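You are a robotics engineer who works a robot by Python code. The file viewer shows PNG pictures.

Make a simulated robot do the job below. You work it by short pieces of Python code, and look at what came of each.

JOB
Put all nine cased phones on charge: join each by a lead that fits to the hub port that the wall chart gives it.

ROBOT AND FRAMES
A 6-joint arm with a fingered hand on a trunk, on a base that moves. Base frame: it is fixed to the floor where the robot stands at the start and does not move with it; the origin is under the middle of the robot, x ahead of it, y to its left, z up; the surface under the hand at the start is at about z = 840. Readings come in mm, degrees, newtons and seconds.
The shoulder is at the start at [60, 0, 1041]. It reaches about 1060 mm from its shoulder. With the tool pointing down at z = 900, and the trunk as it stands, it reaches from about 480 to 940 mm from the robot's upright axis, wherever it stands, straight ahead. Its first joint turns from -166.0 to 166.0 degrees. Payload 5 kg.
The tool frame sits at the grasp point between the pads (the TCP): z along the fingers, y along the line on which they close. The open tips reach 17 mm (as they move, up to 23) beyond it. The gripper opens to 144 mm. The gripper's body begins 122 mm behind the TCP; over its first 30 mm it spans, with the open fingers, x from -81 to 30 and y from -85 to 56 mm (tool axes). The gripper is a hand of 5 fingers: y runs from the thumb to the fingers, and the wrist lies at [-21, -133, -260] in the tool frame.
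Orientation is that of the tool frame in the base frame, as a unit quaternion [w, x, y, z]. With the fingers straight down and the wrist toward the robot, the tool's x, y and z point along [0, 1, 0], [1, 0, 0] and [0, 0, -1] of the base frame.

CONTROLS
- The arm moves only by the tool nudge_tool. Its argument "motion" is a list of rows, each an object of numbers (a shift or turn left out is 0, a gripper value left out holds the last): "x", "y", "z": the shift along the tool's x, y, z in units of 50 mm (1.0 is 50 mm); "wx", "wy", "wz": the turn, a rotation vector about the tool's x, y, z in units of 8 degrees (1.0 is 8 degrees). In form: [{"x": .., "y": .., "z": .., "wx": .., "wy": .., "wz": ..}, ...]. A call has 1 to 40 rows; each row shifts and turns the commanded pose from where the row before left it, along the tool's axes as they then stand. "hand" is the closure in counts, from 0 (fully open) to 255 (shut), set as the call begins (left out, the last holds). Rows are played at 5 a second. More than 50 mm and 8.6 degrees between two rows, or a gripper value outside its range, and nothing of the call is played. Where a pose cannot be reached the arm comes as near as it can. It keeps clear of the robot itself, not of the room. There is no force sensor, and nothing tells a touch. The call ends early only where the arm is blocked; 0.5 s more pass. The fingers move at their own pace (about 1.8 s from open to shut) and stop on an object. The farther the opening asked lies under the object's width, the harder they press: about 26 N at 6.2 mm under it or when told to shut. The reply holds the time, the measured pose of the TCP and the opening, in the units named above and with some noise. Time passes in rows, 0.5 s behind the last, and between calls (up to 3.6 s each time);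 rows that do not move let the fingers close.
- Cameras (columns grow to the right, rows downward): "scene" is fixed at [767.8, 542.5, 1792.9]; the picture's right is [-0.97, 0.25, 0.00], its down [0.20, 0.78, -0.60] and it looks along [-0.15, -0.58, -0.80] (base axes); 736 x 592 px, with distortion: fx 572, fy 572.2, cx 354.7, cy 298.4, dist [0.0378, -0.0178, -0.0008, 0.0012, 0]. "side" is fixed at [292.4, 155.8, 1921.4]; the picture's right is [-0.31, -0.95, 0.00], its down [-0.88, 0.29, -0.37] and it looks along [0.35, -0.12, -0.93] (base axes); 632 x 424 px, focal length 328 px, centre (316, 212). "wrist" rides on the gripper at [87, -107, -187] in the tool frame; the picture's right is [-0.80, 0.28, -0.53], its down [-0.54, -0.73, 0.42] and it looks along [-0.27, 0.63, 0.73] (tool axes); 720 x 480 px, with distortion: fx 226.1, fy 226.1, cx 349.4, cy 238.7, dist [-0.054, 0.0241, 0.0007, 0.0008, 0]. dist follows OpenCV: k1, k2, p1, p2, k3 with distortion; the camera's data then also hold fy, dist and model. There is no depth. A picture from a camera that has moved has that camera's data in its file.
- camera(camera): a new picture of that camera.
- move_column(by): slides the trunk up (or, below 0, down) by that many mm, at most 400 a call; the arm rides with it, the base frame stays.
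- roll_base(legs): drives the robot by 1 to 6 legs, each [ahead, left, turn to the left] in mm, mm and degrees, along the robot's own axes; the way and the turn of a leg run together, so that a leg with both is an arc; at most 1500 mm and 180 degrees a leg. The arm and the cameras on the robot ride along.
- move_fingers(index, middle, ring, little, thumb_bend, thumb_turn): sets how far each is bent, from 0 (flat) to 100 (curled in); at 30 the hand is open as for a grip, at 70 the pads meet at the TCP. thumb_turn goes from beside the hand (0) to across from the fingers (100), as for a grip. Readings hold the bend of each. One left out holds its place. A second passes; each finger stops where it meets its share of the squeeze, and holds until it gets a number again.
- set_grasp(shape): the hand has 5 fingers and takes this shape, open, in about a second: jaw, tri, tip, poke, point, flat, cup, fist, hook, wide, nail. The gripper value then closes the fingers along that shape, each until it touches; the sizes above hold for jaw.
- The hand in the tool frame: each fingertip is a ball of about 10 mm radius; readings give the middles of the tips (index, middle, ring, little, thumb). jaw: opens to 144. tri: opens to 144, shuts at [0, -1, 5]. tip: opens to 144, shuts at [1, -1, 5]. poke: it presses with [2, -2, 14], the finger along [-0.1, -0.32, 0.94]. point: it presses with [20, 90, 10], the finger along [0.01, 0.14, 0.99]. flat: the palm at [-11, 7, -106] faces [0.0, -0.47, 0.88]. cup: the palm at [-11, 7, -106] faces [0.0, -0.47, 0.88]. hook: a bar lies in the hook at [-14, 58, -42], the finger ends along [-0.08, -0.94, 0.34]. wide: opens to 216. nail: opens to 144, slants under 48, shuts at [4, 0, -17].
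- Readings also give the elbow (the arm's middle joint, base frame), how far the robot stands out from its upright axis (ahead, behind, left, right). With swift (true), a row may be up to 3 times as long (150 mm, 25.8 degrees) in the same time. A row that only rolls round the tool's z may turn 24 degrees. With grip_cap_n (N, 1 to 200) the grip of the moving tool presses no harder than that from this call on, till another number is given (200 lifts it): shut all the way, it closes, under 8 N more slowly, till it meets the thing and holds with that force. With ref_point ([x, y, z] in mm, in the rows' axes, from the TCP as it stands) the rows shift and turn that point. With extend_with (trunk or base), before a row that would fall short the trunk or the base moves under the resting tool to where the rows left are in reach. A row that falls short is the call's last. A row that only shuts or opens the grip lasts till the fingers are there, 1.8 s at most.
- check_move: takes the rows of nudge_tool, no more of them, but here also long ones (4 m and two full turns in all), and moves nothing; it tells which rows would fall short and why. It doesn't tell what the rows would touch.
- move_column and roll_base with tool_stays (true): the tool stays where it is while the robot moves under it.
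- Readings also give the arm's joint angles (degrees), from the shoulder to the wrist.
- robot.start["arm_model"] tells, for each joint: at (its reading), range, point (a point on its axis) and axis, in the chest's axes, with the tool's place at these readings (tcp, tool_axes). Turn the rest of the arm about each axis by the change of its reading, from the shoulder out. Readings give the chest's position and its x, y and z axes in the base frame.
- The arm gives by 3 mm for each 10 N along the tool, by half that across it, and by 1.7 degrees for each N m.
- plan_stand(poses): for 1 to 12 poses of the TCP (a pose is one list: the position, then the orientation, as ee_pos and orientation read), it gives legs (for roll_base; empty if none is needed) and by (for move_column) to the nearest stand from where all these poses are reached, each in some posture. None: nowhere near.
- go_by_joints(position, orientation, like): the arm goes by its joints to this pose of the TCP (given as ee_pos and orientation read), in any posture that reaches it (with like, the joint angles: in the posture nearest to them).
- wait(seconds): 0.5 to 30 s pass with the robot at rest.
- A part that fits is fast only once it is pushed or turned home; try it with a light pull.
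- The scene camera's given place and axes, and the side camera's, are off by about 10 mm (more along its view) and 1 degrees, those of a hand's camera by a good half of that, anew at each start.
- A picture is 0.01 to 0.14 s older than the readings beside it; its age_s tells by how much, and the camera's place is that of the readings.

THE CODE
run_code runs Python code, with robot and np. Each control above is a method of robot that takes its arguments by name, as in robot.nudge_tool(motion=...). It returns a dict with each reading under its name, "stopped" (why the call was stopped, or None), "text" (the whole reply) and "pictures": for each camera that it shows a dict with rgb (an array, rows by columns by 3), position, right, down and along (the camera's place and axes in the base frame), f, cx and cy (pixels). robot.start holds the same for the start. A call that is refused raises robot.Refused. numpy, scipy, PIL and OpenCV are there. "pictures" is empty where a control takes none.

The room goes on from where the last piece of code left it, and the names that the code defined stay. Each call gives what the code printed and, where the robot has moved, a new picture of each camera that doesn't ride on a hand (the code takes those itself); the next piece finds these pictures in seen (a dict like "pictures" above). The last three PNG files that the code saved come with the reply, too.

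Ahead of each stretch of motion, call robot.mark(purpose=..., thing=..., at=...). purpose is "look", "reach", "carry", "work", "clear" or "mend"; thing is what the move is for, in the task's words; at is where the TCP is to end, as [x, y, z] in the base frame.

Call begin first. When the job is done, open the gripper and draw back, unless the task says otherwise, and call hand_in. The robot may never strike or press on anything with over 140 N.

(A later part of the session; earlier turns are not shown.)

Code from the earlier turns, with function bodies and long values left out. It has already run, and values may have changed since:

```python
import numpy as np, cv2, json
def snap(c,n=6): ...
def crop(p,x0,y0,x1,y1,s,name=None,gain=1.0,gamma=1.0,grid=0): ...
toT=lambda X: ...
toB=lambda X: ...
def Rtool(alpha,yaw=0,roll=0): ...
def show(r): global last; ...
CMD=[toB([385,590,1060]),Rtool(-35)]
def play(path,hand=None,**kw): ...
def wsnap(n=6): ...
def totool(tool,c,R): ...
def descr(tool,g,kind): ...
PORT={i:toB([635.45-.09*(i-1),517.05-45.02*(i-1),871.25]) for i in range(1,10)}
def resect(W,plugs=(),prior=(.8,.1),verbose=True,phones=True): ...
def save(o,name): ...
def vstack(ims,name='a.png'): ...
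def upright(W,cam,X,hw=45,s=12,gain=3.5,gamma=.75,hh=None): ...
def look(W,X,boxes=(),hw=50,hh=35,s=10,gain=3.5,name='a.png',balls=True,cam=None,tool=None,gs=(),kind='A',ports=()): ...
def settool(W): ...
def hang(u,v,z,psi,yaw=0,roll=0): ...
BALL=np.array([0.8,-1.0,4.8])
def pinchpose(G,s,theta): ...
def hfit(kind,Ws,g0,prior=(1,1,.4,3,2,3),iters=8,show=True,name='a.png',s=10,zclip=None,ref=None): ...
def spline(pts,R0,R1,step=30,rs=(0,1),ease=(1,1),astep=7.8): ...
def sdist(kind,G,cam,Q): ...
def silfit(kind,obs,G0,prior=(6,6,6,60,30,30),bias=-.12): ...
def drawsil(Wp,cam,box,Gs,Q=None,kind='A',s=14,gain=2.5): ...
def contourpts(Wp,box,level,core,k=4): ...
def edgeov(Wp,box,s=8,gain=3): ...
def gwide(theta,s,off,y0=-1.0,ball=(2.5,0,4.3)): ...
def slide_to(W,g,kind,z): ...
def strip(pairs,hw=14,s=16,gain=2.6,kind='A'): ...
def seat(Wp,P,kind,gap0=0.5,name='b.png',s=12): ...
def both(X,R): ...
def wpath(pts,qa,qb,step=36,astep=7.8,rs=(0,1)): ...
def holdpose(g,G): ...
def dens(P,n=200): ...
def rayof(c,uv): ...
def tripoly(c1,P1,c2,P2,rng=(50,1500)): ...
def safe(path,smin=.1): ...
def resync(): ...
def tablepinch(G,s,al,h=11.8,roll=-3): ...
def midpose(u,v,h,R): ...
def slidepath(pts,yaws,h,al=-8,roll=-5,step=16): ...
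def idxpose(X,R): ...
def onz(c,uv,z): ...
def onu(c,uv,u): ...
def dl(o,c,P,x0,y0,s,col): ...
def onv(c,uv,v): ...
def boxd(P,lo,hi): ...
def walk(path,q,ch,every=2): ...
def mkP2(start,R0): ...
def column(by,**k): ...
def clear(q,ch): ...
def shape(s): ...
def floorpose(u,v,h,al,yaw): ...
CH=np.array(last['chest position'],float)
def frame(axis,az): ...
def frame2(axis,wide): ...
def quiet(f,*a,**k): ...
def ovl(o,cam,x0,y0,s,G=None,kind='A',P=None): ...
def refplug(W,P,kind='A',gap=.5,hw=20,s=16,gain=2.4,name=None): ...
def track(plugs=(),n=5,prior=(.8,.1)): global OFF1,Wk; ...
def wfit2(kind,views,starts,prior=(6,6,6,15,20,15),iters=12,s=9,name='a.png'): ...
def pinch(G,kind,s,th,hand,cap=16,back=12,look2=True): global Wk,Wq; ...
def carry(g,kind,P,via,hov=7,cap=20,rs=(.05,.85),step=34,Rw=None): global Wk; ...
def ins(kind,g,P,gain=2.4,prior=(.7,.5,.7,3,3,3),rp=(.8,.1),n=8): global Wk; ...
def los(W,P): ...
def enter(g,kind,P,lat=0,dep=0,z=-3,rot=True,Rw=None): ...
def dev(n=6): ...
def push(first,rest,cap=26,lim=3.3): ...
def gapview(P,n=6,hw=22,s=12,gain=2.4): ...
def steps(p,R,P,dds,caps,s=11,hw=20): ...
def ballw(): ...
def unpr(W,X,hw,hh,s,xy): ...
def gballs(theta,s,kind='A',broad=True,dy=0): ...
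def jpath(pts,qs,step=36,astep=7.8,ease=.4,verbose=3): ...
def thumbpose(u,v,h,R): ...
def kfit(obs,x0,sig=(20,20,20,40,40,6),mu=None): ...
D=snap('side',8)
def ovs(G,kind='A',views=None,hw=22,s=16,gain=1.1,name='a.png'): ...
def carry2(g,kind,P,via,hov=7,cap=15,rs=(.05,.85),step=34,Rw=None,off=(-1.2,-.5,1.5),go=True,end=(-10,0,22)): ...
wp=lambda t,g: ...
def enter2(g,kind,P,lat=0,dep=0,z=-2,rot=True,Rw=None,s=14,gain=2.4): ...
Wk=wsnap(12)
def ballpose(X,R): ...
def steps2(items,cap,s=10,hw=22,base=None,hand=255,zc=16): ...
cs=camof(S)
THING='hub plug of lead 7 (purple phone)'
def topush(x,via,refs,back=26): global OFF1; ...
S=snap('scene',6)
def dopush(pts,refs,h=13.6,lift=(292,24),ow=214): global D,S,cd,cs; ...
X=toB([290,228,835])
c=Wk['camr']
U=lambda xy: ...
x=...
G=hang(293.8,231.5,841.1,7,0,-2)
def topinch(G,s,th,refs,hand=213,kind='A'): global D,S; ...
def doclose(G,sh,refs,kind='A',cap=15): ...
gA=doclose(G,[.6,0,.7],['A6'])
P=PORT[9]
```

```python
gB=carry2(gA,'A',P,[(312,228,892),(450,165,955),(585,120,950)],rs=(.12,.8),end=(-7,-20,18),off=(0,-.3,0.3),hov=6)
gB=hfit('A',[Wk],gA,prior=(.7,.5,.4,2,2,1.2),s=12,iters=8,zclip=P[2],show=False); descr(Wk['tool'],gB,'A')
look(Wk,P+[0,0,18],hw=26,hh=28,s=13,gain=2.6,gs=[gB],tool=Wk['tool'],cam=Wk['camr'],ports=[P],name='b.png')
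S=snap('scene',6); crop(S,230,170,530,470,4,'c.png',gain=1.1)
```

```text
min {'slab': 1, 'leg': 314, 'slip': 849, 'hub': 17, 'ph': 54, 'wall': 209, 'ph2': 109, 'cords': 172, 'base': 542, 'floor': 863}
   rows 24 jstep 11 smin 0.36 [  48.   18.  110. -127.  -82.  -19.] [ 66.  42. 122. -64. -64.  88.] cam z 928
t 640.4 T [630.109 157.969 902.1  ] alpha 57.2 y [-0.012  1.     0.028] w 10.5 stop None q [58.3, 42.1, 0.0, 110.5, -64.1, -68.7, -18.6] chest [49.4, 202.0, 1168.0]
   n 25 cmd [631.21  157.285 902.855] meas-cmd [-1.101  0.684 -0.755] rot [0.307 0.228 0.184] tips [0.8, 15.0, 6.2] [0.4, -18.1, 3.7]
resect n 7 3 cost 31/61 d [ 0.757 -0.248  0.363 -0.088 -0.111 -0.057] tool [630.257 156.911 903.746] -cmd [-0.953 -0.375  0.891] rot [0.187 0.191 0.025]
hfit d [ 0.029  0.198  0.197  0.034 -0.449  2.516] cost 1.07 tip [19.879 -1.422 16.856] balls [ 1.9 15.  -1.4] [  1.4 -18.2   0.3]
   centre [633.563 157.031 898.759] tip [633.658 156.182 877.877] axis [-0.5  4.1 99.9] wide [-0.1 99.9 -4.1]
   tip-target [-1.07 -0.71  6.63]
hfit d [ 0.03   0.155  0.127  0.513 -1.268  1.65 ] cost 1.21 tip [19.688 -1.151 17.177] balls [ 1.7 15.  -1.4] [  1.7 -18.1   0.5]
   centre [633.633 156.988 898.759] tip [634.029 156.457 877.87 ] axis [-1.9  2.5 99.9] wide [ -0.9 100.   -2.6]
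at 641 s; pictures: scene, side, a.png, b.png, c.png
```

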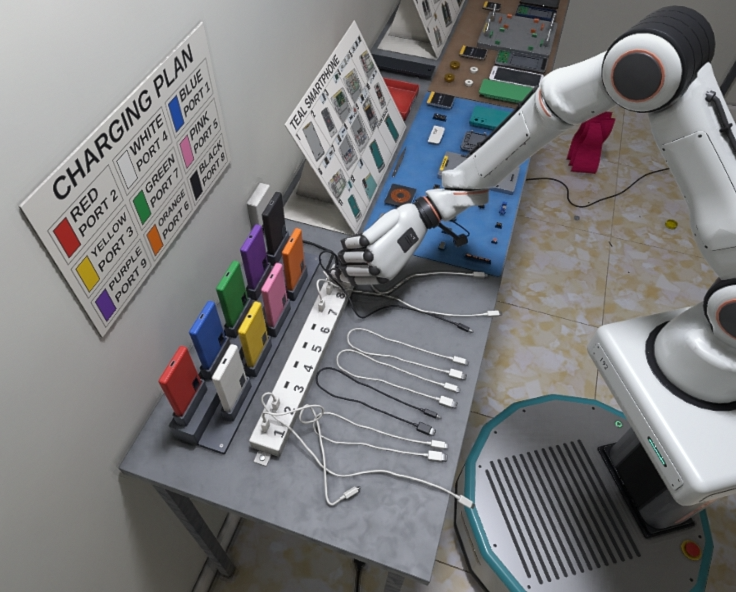

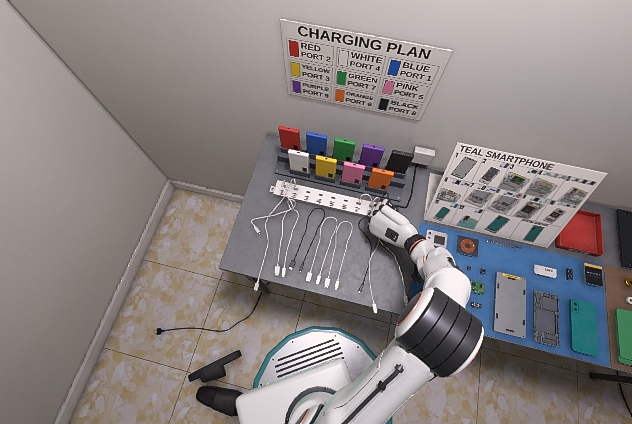

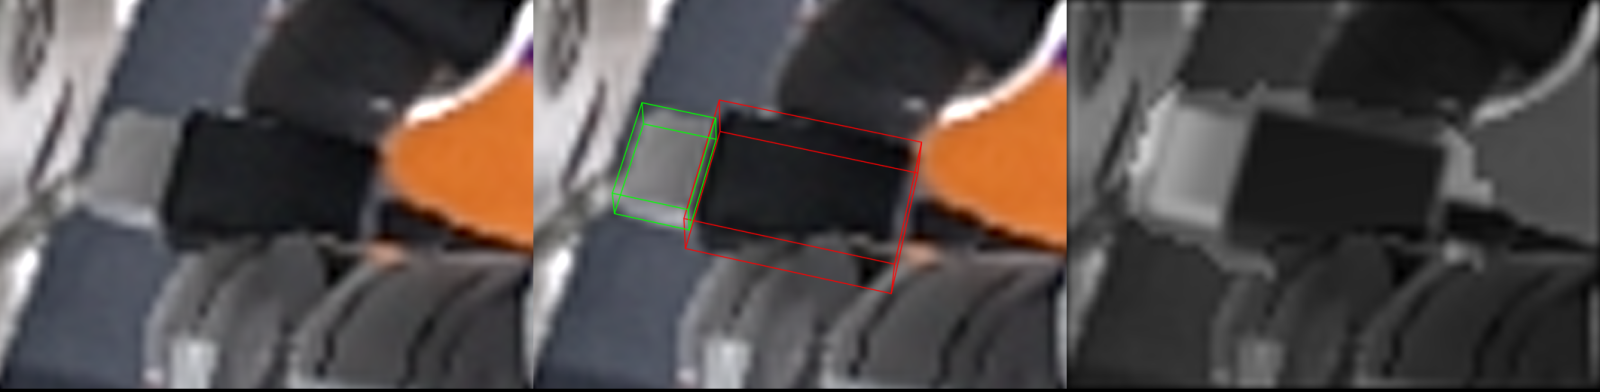

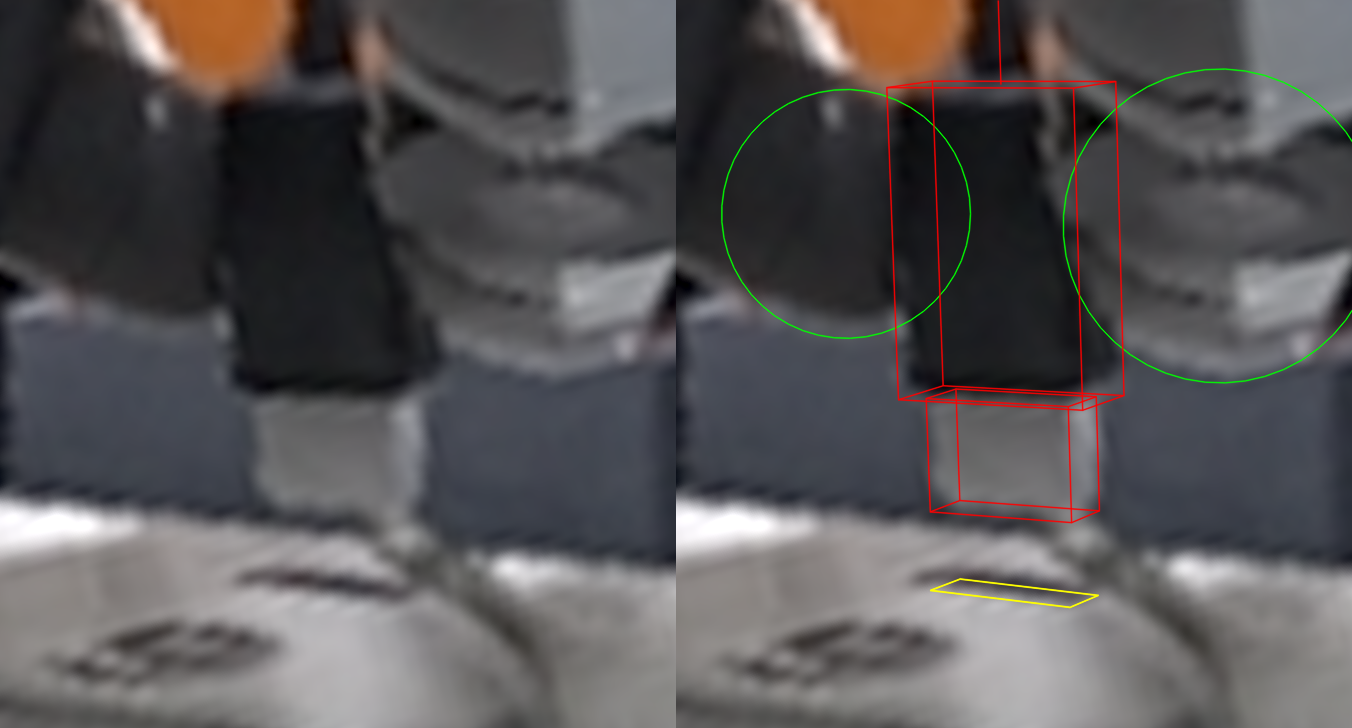

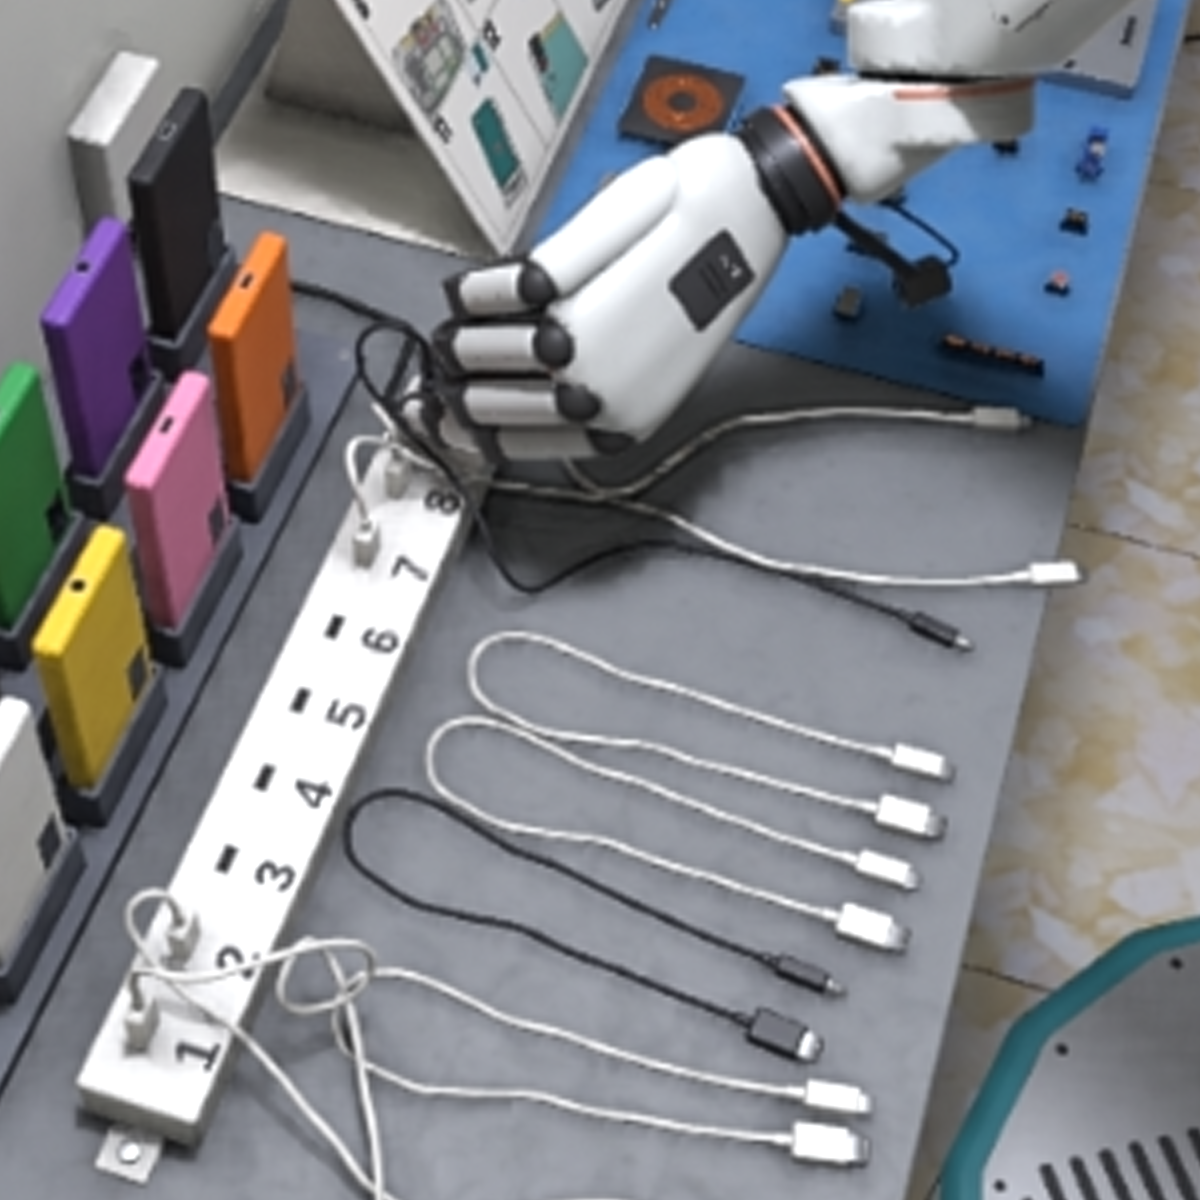

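```python
Wk=wsnap(16); resect(Wk)
o,pr,sc=upright(Wk,Wk['camr'],P+[0,0,14],hw=75,hh=50,s=9,gain=2.6); save(o,'a.png')
S=snap('scene',12); D=snap('side',12)
vstack([np.hstack([crop(S,305,240,385,320,9,gain=1.5,grid=10),crop(D,350,185,398,233,15,gain=1.3,grid=10)])],'b.png')
```

```text
resect n 6 3 cost 23/60 d [ 0.575 -0.133  0.298 -0.065 -0.09  -0.053] tool [630.227 156.833 903.611] -cmd [-0.983 -0.453  0.756] rot [0.206 0.19  0.057]
at 641 s; pictures: a.png, b.png
```

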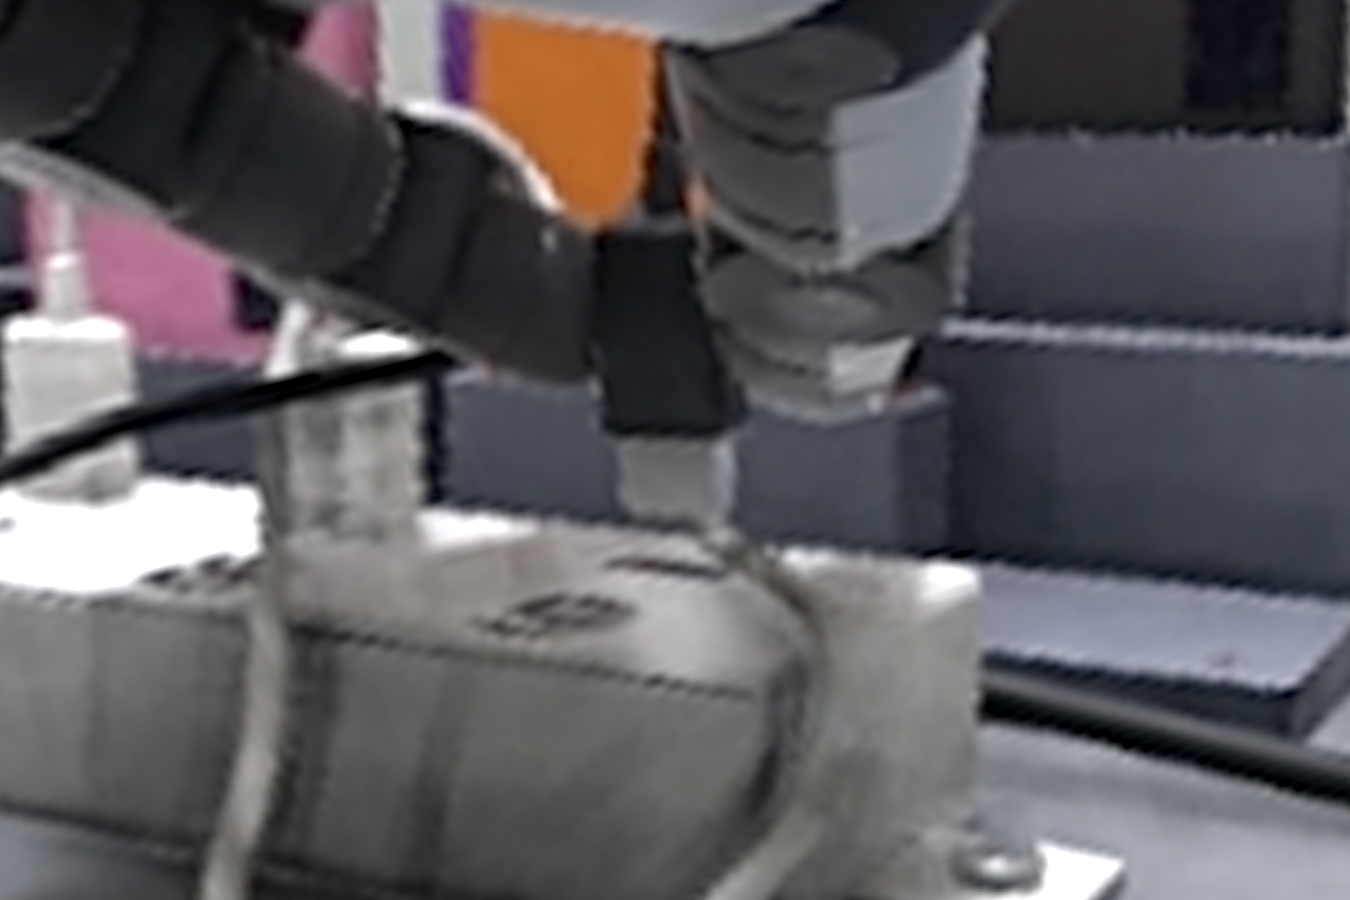

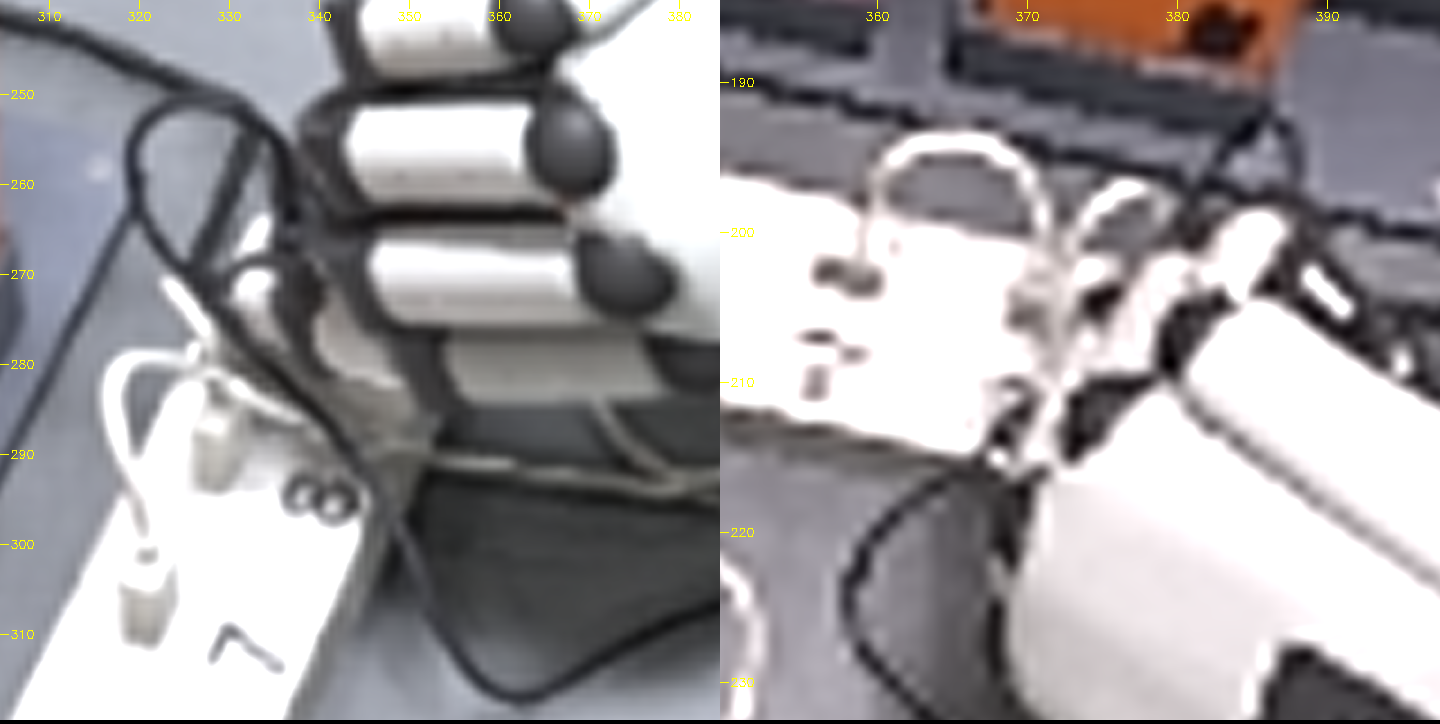

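```python
gB=hfit('A',[Wk],gA,prior=(.7,.5,.4,2,2,1.2),s=12,iters=8,zclip=P[2],show=False); descr(Wk['tool'],gB,'A')
c0=enter2(gB,'A',P,lat=-1.05,dep=-.6,z=-1.1,s=16,gain=2.8)
Wk=wsnap(10); resect(Wk)
look(Wk,P+[0,0,18],hw=26,hh=28,s=13,gain=2.6,gs=[gB],tool=Wk['tool'],cam=Wk['camr'],ports=[P],name='a.png')
```

```text
hfit d [-0.012  0.285 -0.017  0.225 -0.692  2.057] cost 1.23 tip [19.758 -1.171 17.141] balls [ 1.9 14.9 -1.2] [  1.6 -18.3   0.5]
   centre [633.747 157.044 898.583] tip [633.932 156.369 877.695] axis [-0.9  3.2 99.9] wide [-0.5 99.9 -3.2]
   rows 7 jstep 1 smin 0.36 [ 58.  43. 110. -64. -70. -18.] [ 59.  44. 110. -63. -69. -17.] cam z 919
t 643.0 T [630.836 158.32  894.5  ] alpha 56.6 y [0.001 0.999 0.051] w 10.5 stop None q [58.4, 43.5, 0.0, 109.8, -63.3, -69.5, -17.7] chest [49.4, 202.1, 1168.0]
   n 7 cmd [631.206 157.619 895.344] meas-cmd [-0.37   0.701 -0.844] rot [-0.236  0.28  -0.218] tips [2.3, 12.5, 5.2] [-0.9, -16.0, 4.5]
lag [ 0.7  0.  -0.1] [ 0.8  0.2 -0.8]
resect n 3 3 cost 16/56 d [ 1.174 -0.085  0.239 -0.021 -0.007 -0.043] tool [631.106 157.655 896.035] -cmd [-0.099  0.036  0.691] rot [-0.336  0.194 -0.146]
at 648 s; pictures: scene, side, a.png
```

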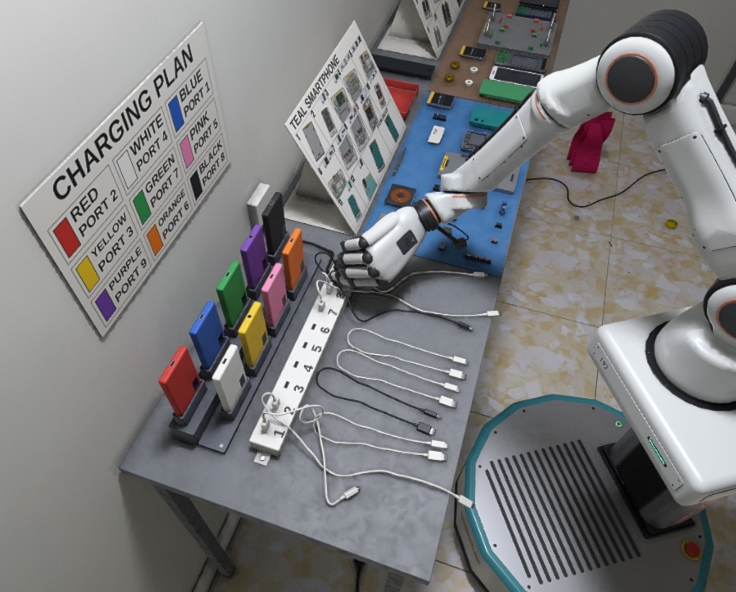

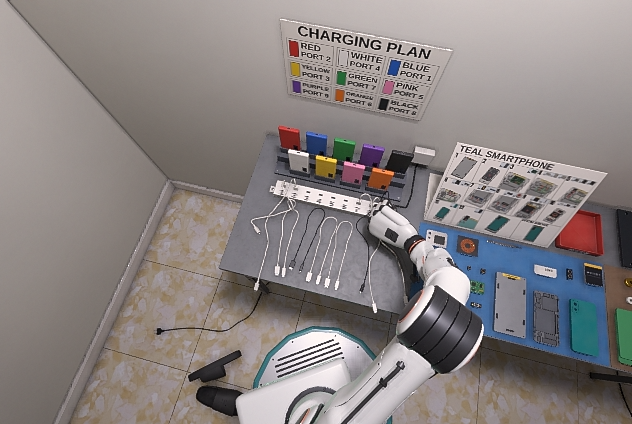

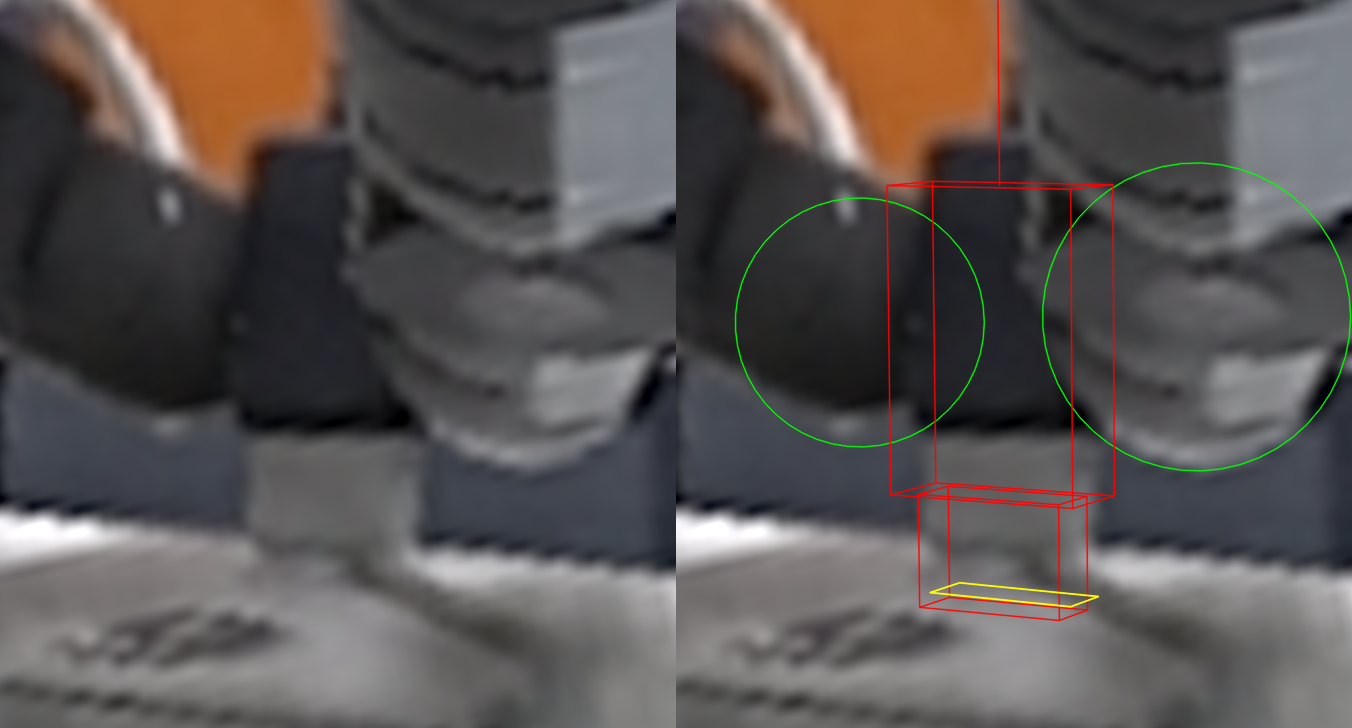

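```python
c0=CMD[0].copy(); R=CMD[1]
path=spline([c0,c0+toB([-1,-1,10]),c0+toB([-14,-22,28]),c0+toB([-30,-40,52])],R,R,step=18)
robot.mark(purpose='mend',thing=THING,at=list(path[-1][0]))
play(safe(path+[path[-1]]),hand=255,grip_cap_n=15)
Wk=wsnap(10); resect(Wk)
o,pr,sc=upright(Wk,Wk['camr'],P+toB([-10,-10,40]),hw=90,hh=70,s=7,gain=2.4); save(o,'a.png')
S=snap('scene',12); D=snap('side',12)
vstack([np.hstack([crop(S,305,230,395,320,8,gain=1.3,grid=10),crop(D,350,180,410,240,12,gain=1.1,grid=10)])],'b.png')
```

```text
rows 7 jstep 2 smin 0.37 [ 59.  36. 110. -70. -73. -17.] [ 64.  43. 113. -64. -70. -11.] cam z 927
t 649.8 T [602.797 116.967 947.3  ] alpha 56.6 y [0.001 0.999 0.051] w 10.1 stop None q [64.2, 35.9, 0.0, 112.9, -70.1, -72.6, -11.3] chest [49.3, 202.0, 1168.0]
   n 7 cmd [601.206 117.619 947.344] meas-cmd [ 1.591 -0.652 -0.044] rot [-0.236  0.28  -0.218] tips [1.2, 13.2, 5.9] [-0.9, -16.0, 4.5]
resect n 11 6 cost 26/110 d [0.251 0.481 1.98  0.037 0.17  0.101] tool [602.386 116.99  947.518] -cmd [ 1.18  -0.629  0.174] rot [-0.146  0.231 -0.084]
at 661 s; pictures: scene, side, a.png, b.png
```

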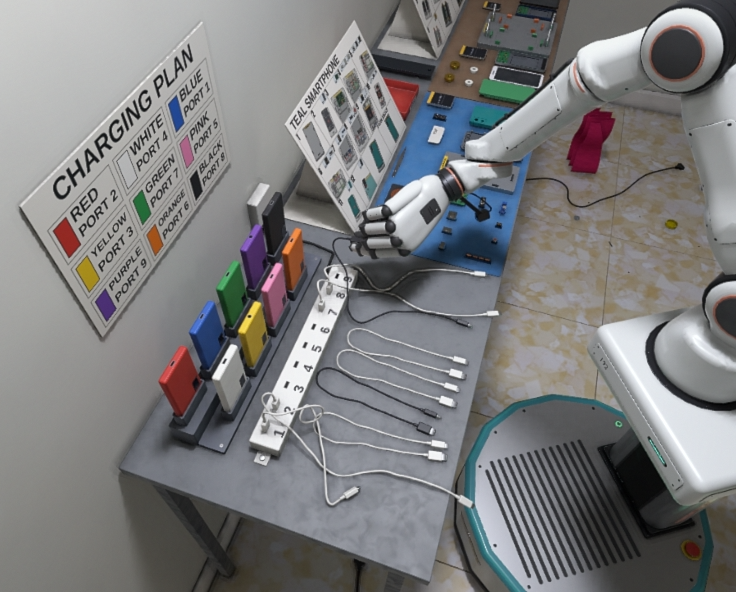

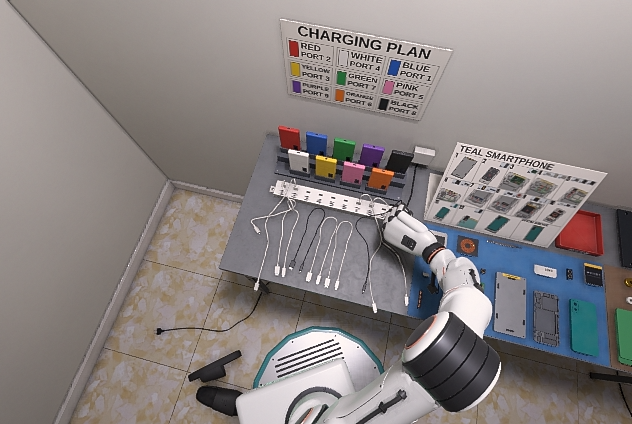

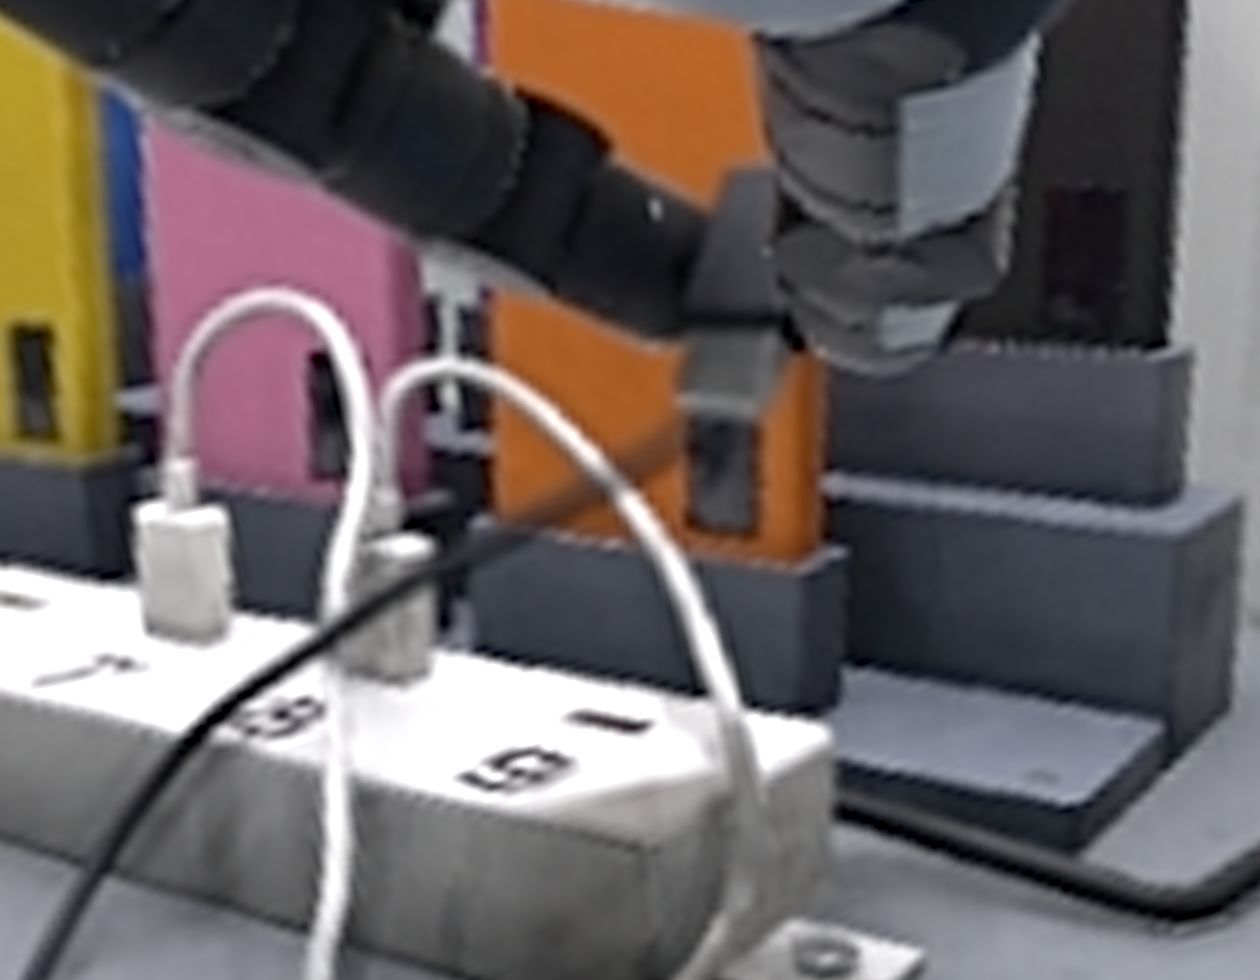

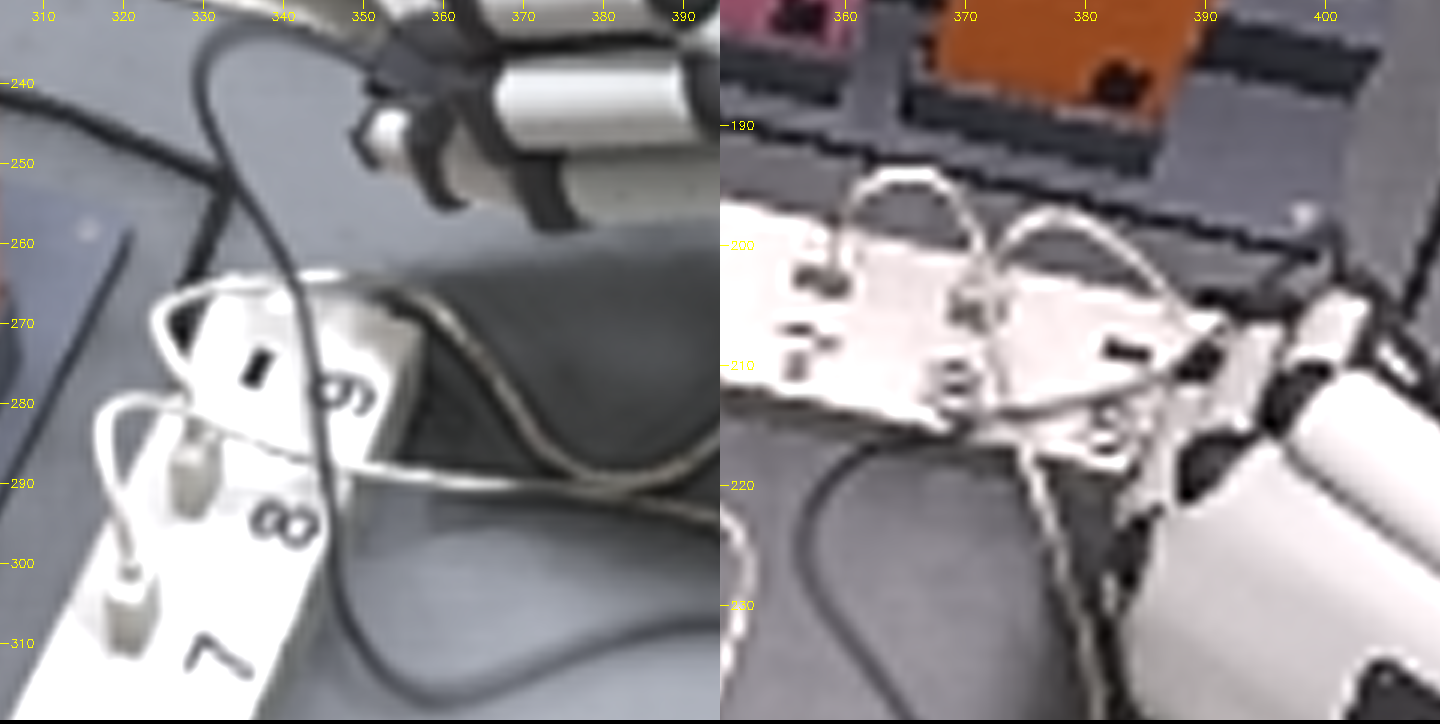

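```python
play([(CMD[0],CMD[1])],hand=255,grip_cap_n=8)
ims=[]
for i in range(2):
    w=wsnap(1); settool(w); ims.append(upright(w,w['camr'],w['tool'][0],hw=35,hh=35,s=9,gain=2.6)[0])
save(np.hstack(ims),'a.png')
```

```text
t 662.7 T [602.935 116.937 947.3  ] alpha 56.6 y [0.001 0.999 0.051] w 8.6 stop None q [64.2, 35.9, 0.0, 112.9, -70.0, -72.6, -11.3] chest [49.2, 202.0, 1168.0]
   n 1 cmd [601.206 117.619 947.344] meas-cmd [ 1.729 -0.682 -0.044] rot [-0.236  0.28  -0.218] tips [2.0, 13.9, 5.5] [0.8, -15.9, 4.4]
at 663 s; pictures: scene, side, a.png
```

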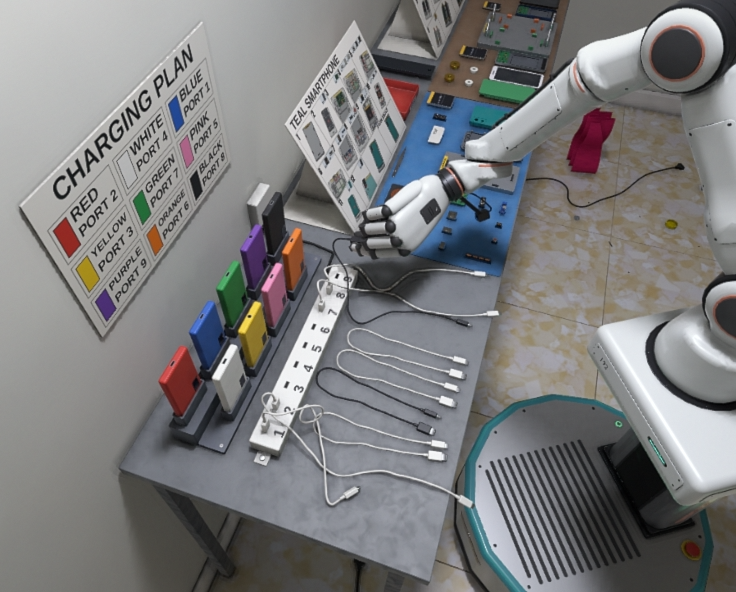

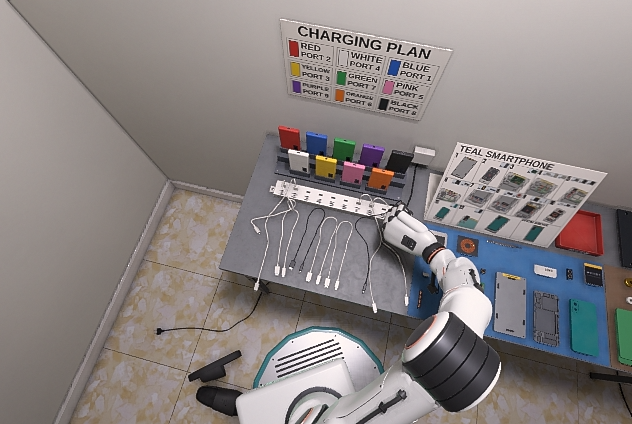

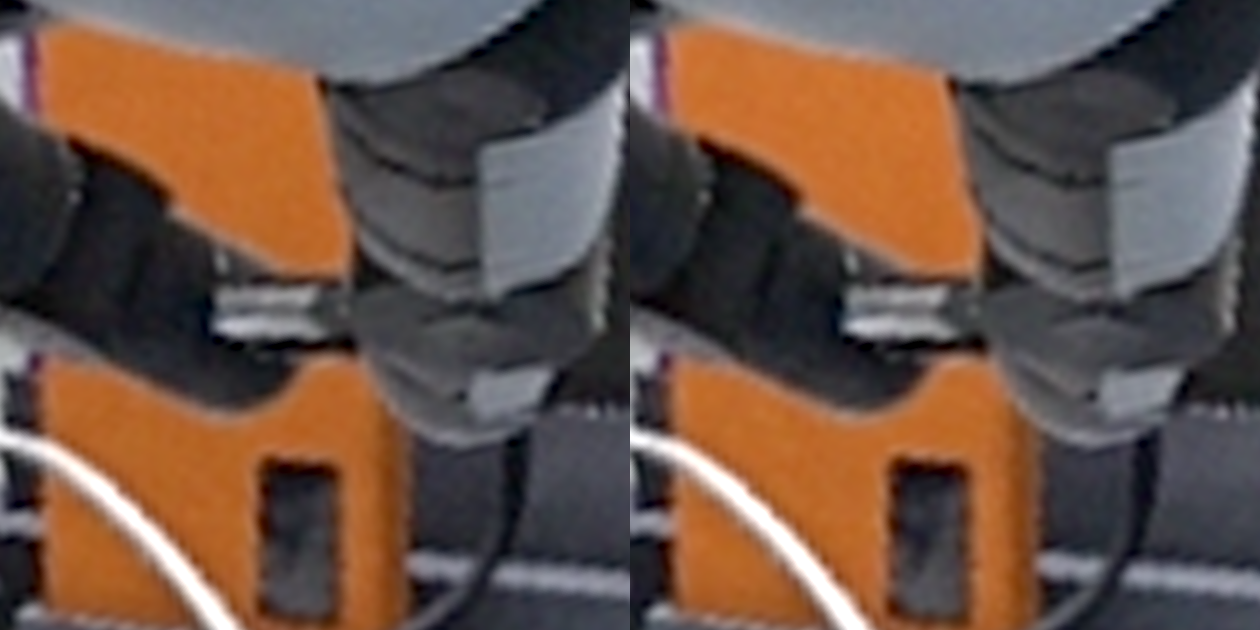

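```python
OFF1=np.array([-1.3,-.8,.8])
Re=Rtool(-10,0,0); e=ballpose(toB([281,215,835]),Re)
path=spline([CMD[0],toB([470,165,925]),toB([335,207,878]),e[0]+toB([4,0,14]),e[0]],CMD[1],Re,step=32,rs=(0,.75))
walk(path,last['joint angles'],CH,0)
robot.mark(purpose='mend',thing=THING,at=list(e[0]))
play(safe(path+[path[-1]]),hand=255,grip_cap_n=8)
track(plugs=['A6'],n=4); S=snap('scene',4)
look(Wk,toB([290,215,835]),hw=50,hh=35,s=9,gain=2.4,tool=Wk['tool'],cam=Wk['camr'],name='b.png')
crop(S,300,230,540,410,5,'a.png',gain=1.2)
```

```text
min {'slab': 9, 'leg': 332, 'slip': 836, 'hub': 61, 'ph': 95, 'wall': 250, 'ph2': 150, 'cords': 188, 'base': 525, 'floor': 849}
   rows 18 jstep 11 smin 0.36 [  53.   24.  114. -124.  -73.  -10.] [ 64.  35. 129. -72. -62.  68.] cam z 977
t 666.7 T [283.295 216.773 839.6  ] alpha -10.2 y [-0.006  1.     0.002] w 6.7 stop None q [54.4, 29.4, 0.0, 128.7, -123.9, -62.6, 55.9] chest [49.1, 202.5, 1168.0]
   n 18 cmd [283.921 216.8   838.788] meas-cmd [-0.626 -0.027  0.812] rot [0.13  0.2   0.338] tips [1.9, 12.5, 6.1] [-1.2, -14.7, 4.1]
resect n 16 2 cost 6/57 d [-0.015 -0.659  1.101 -0.009  0.096 -0.018] tool [282.901 216.522 839.826] -cmd [-1.02  -0.278  1.038] rot [0.07  0.26  0.209]
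at 667 s; pictures: scene, side, b.png, a.png
```

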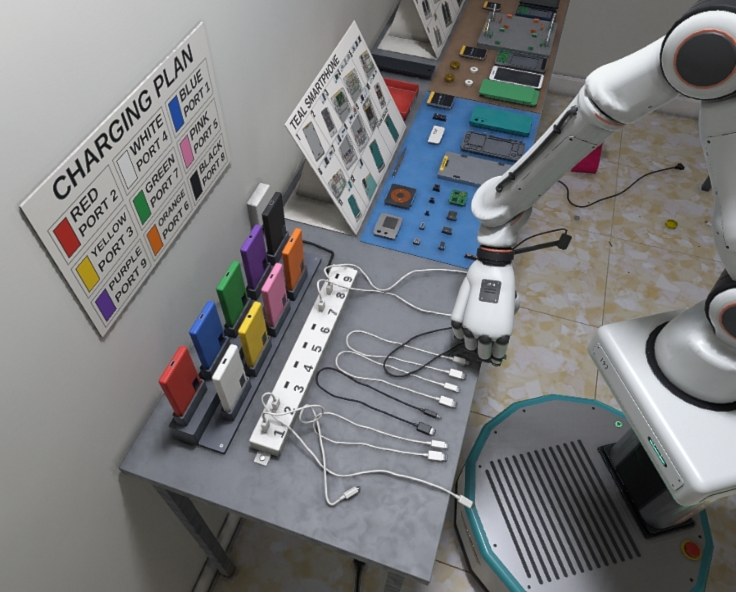

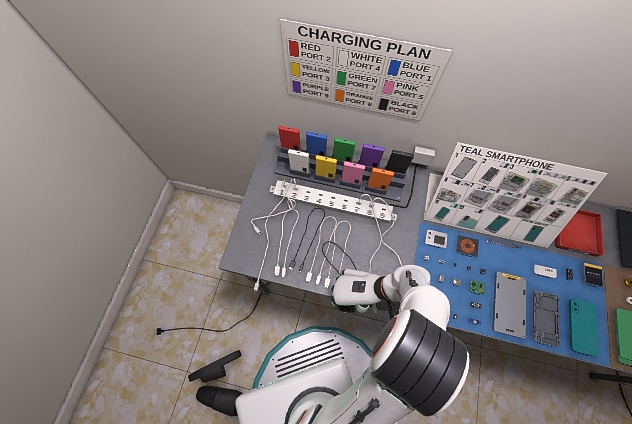

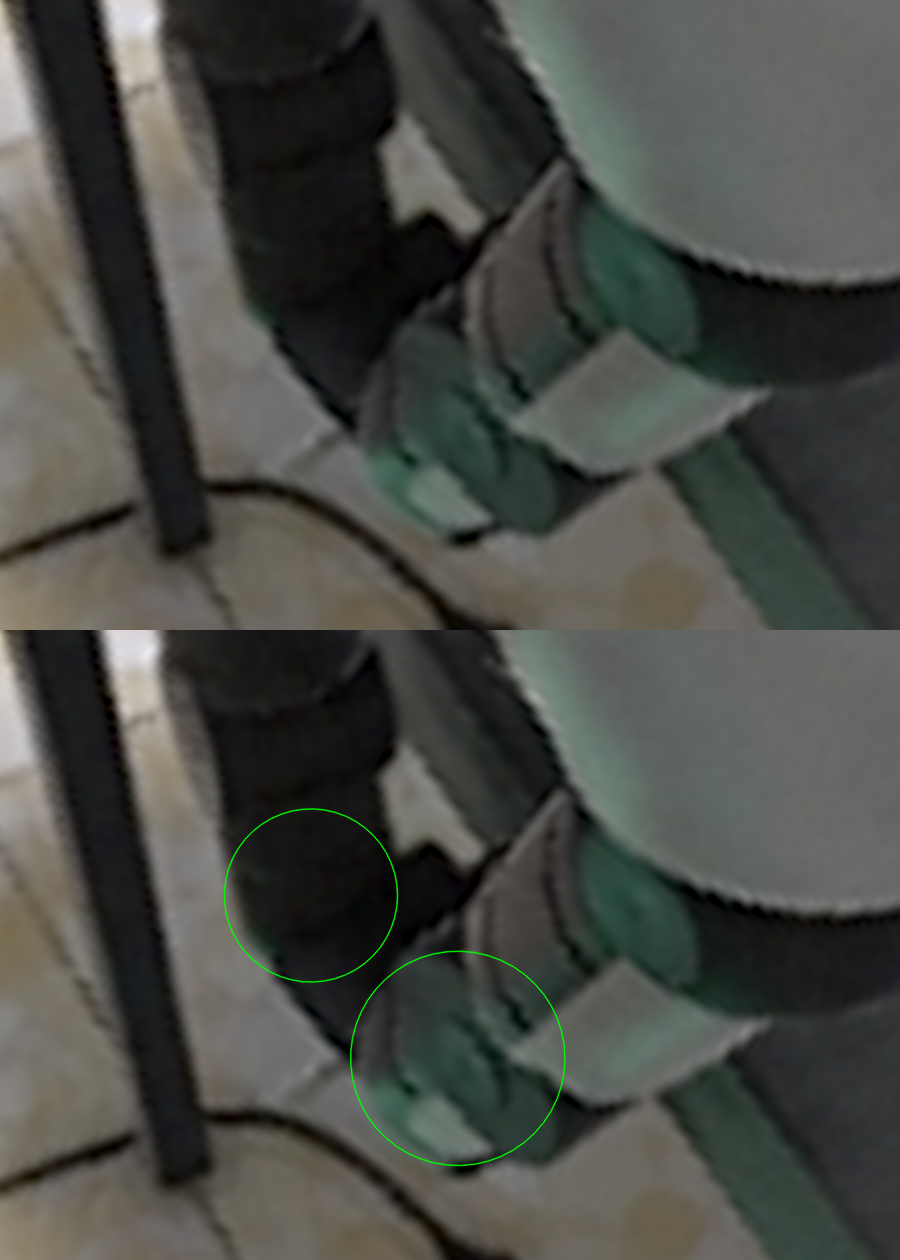

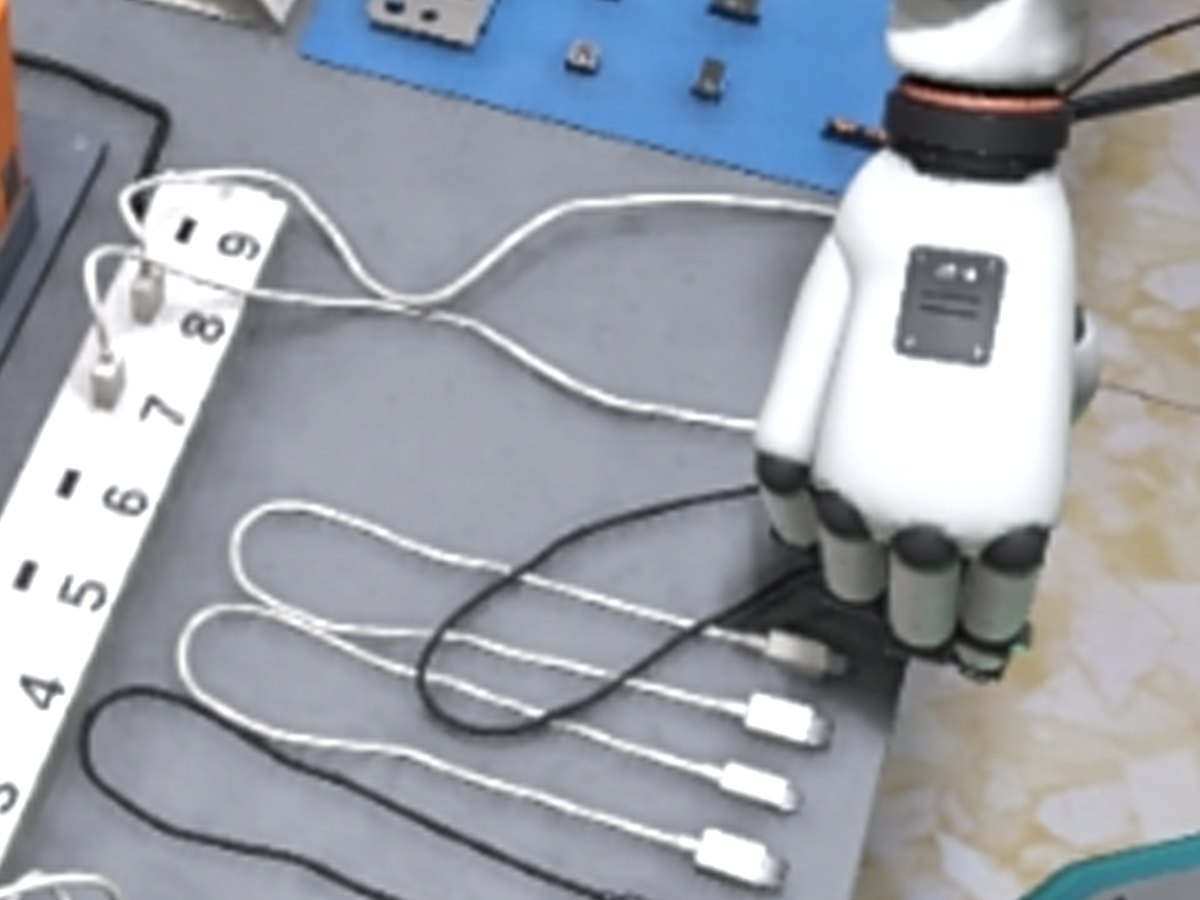

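```python
c0=CMD[0].copy(); R2=Rtool(5,0,0)
path=[(c0,CMD[1])]*2+spline([c0,c0+toB([-8,0,2]),c0+toB([-18,0,8])],CMD[1],R2,step=9)
robot.mark(purpose='mend',thing=THING,at=list(path[-1][0]))
play(safe(path+[path[-1]]),hand=200)
track(plugs=['A6'],n=8); S=snap('scene',8); D=snap('side',8)
look(Wk,toB([295,215,825]),hw=60,hh=50,s=7,gain=2.8,tool=Wk['tool'],cam=Wk['camr'],name='b.png')
crop(S,400,290,530,400,9,'a.png',gain=1.3,grid=10)
```

```text
rows 6 jstep 13 smin 0.36 [  54.   20.  129. -124.  -62.   29.] [  60.   29.  143. -114.  -54.   56.] cam z 1025
t 669.2 T [264.281 215.79  847.8  ] alpha 5.1 y [0.    1.    0.001] w 31.7 stop None q [60.4, 19.8, 0.0, 142.8, -113.7, -53.8, 28.7] chest [48.2, 201.3, 1169.2]
   n 6 cmd [265.921 216.8   846.788] meas-cmd [-1.64  -1.01   1.012] rot [ 0.077 -0.117 -0.023] tips [0.7, 26.9, 6.0] [-1.8, -26.5, 3.4]
resect n 8 0 cost 2/22 d [-0.099  0.01  -0.096 -0.018 -0.029  0.005] tool [264.465 215.783 848.345] -cmd [-1.456 -1.017  1.557] rot [ 0.113 -0.13  -0.074]
at 669 s; pictures: scene, side, b.png, a.png
```

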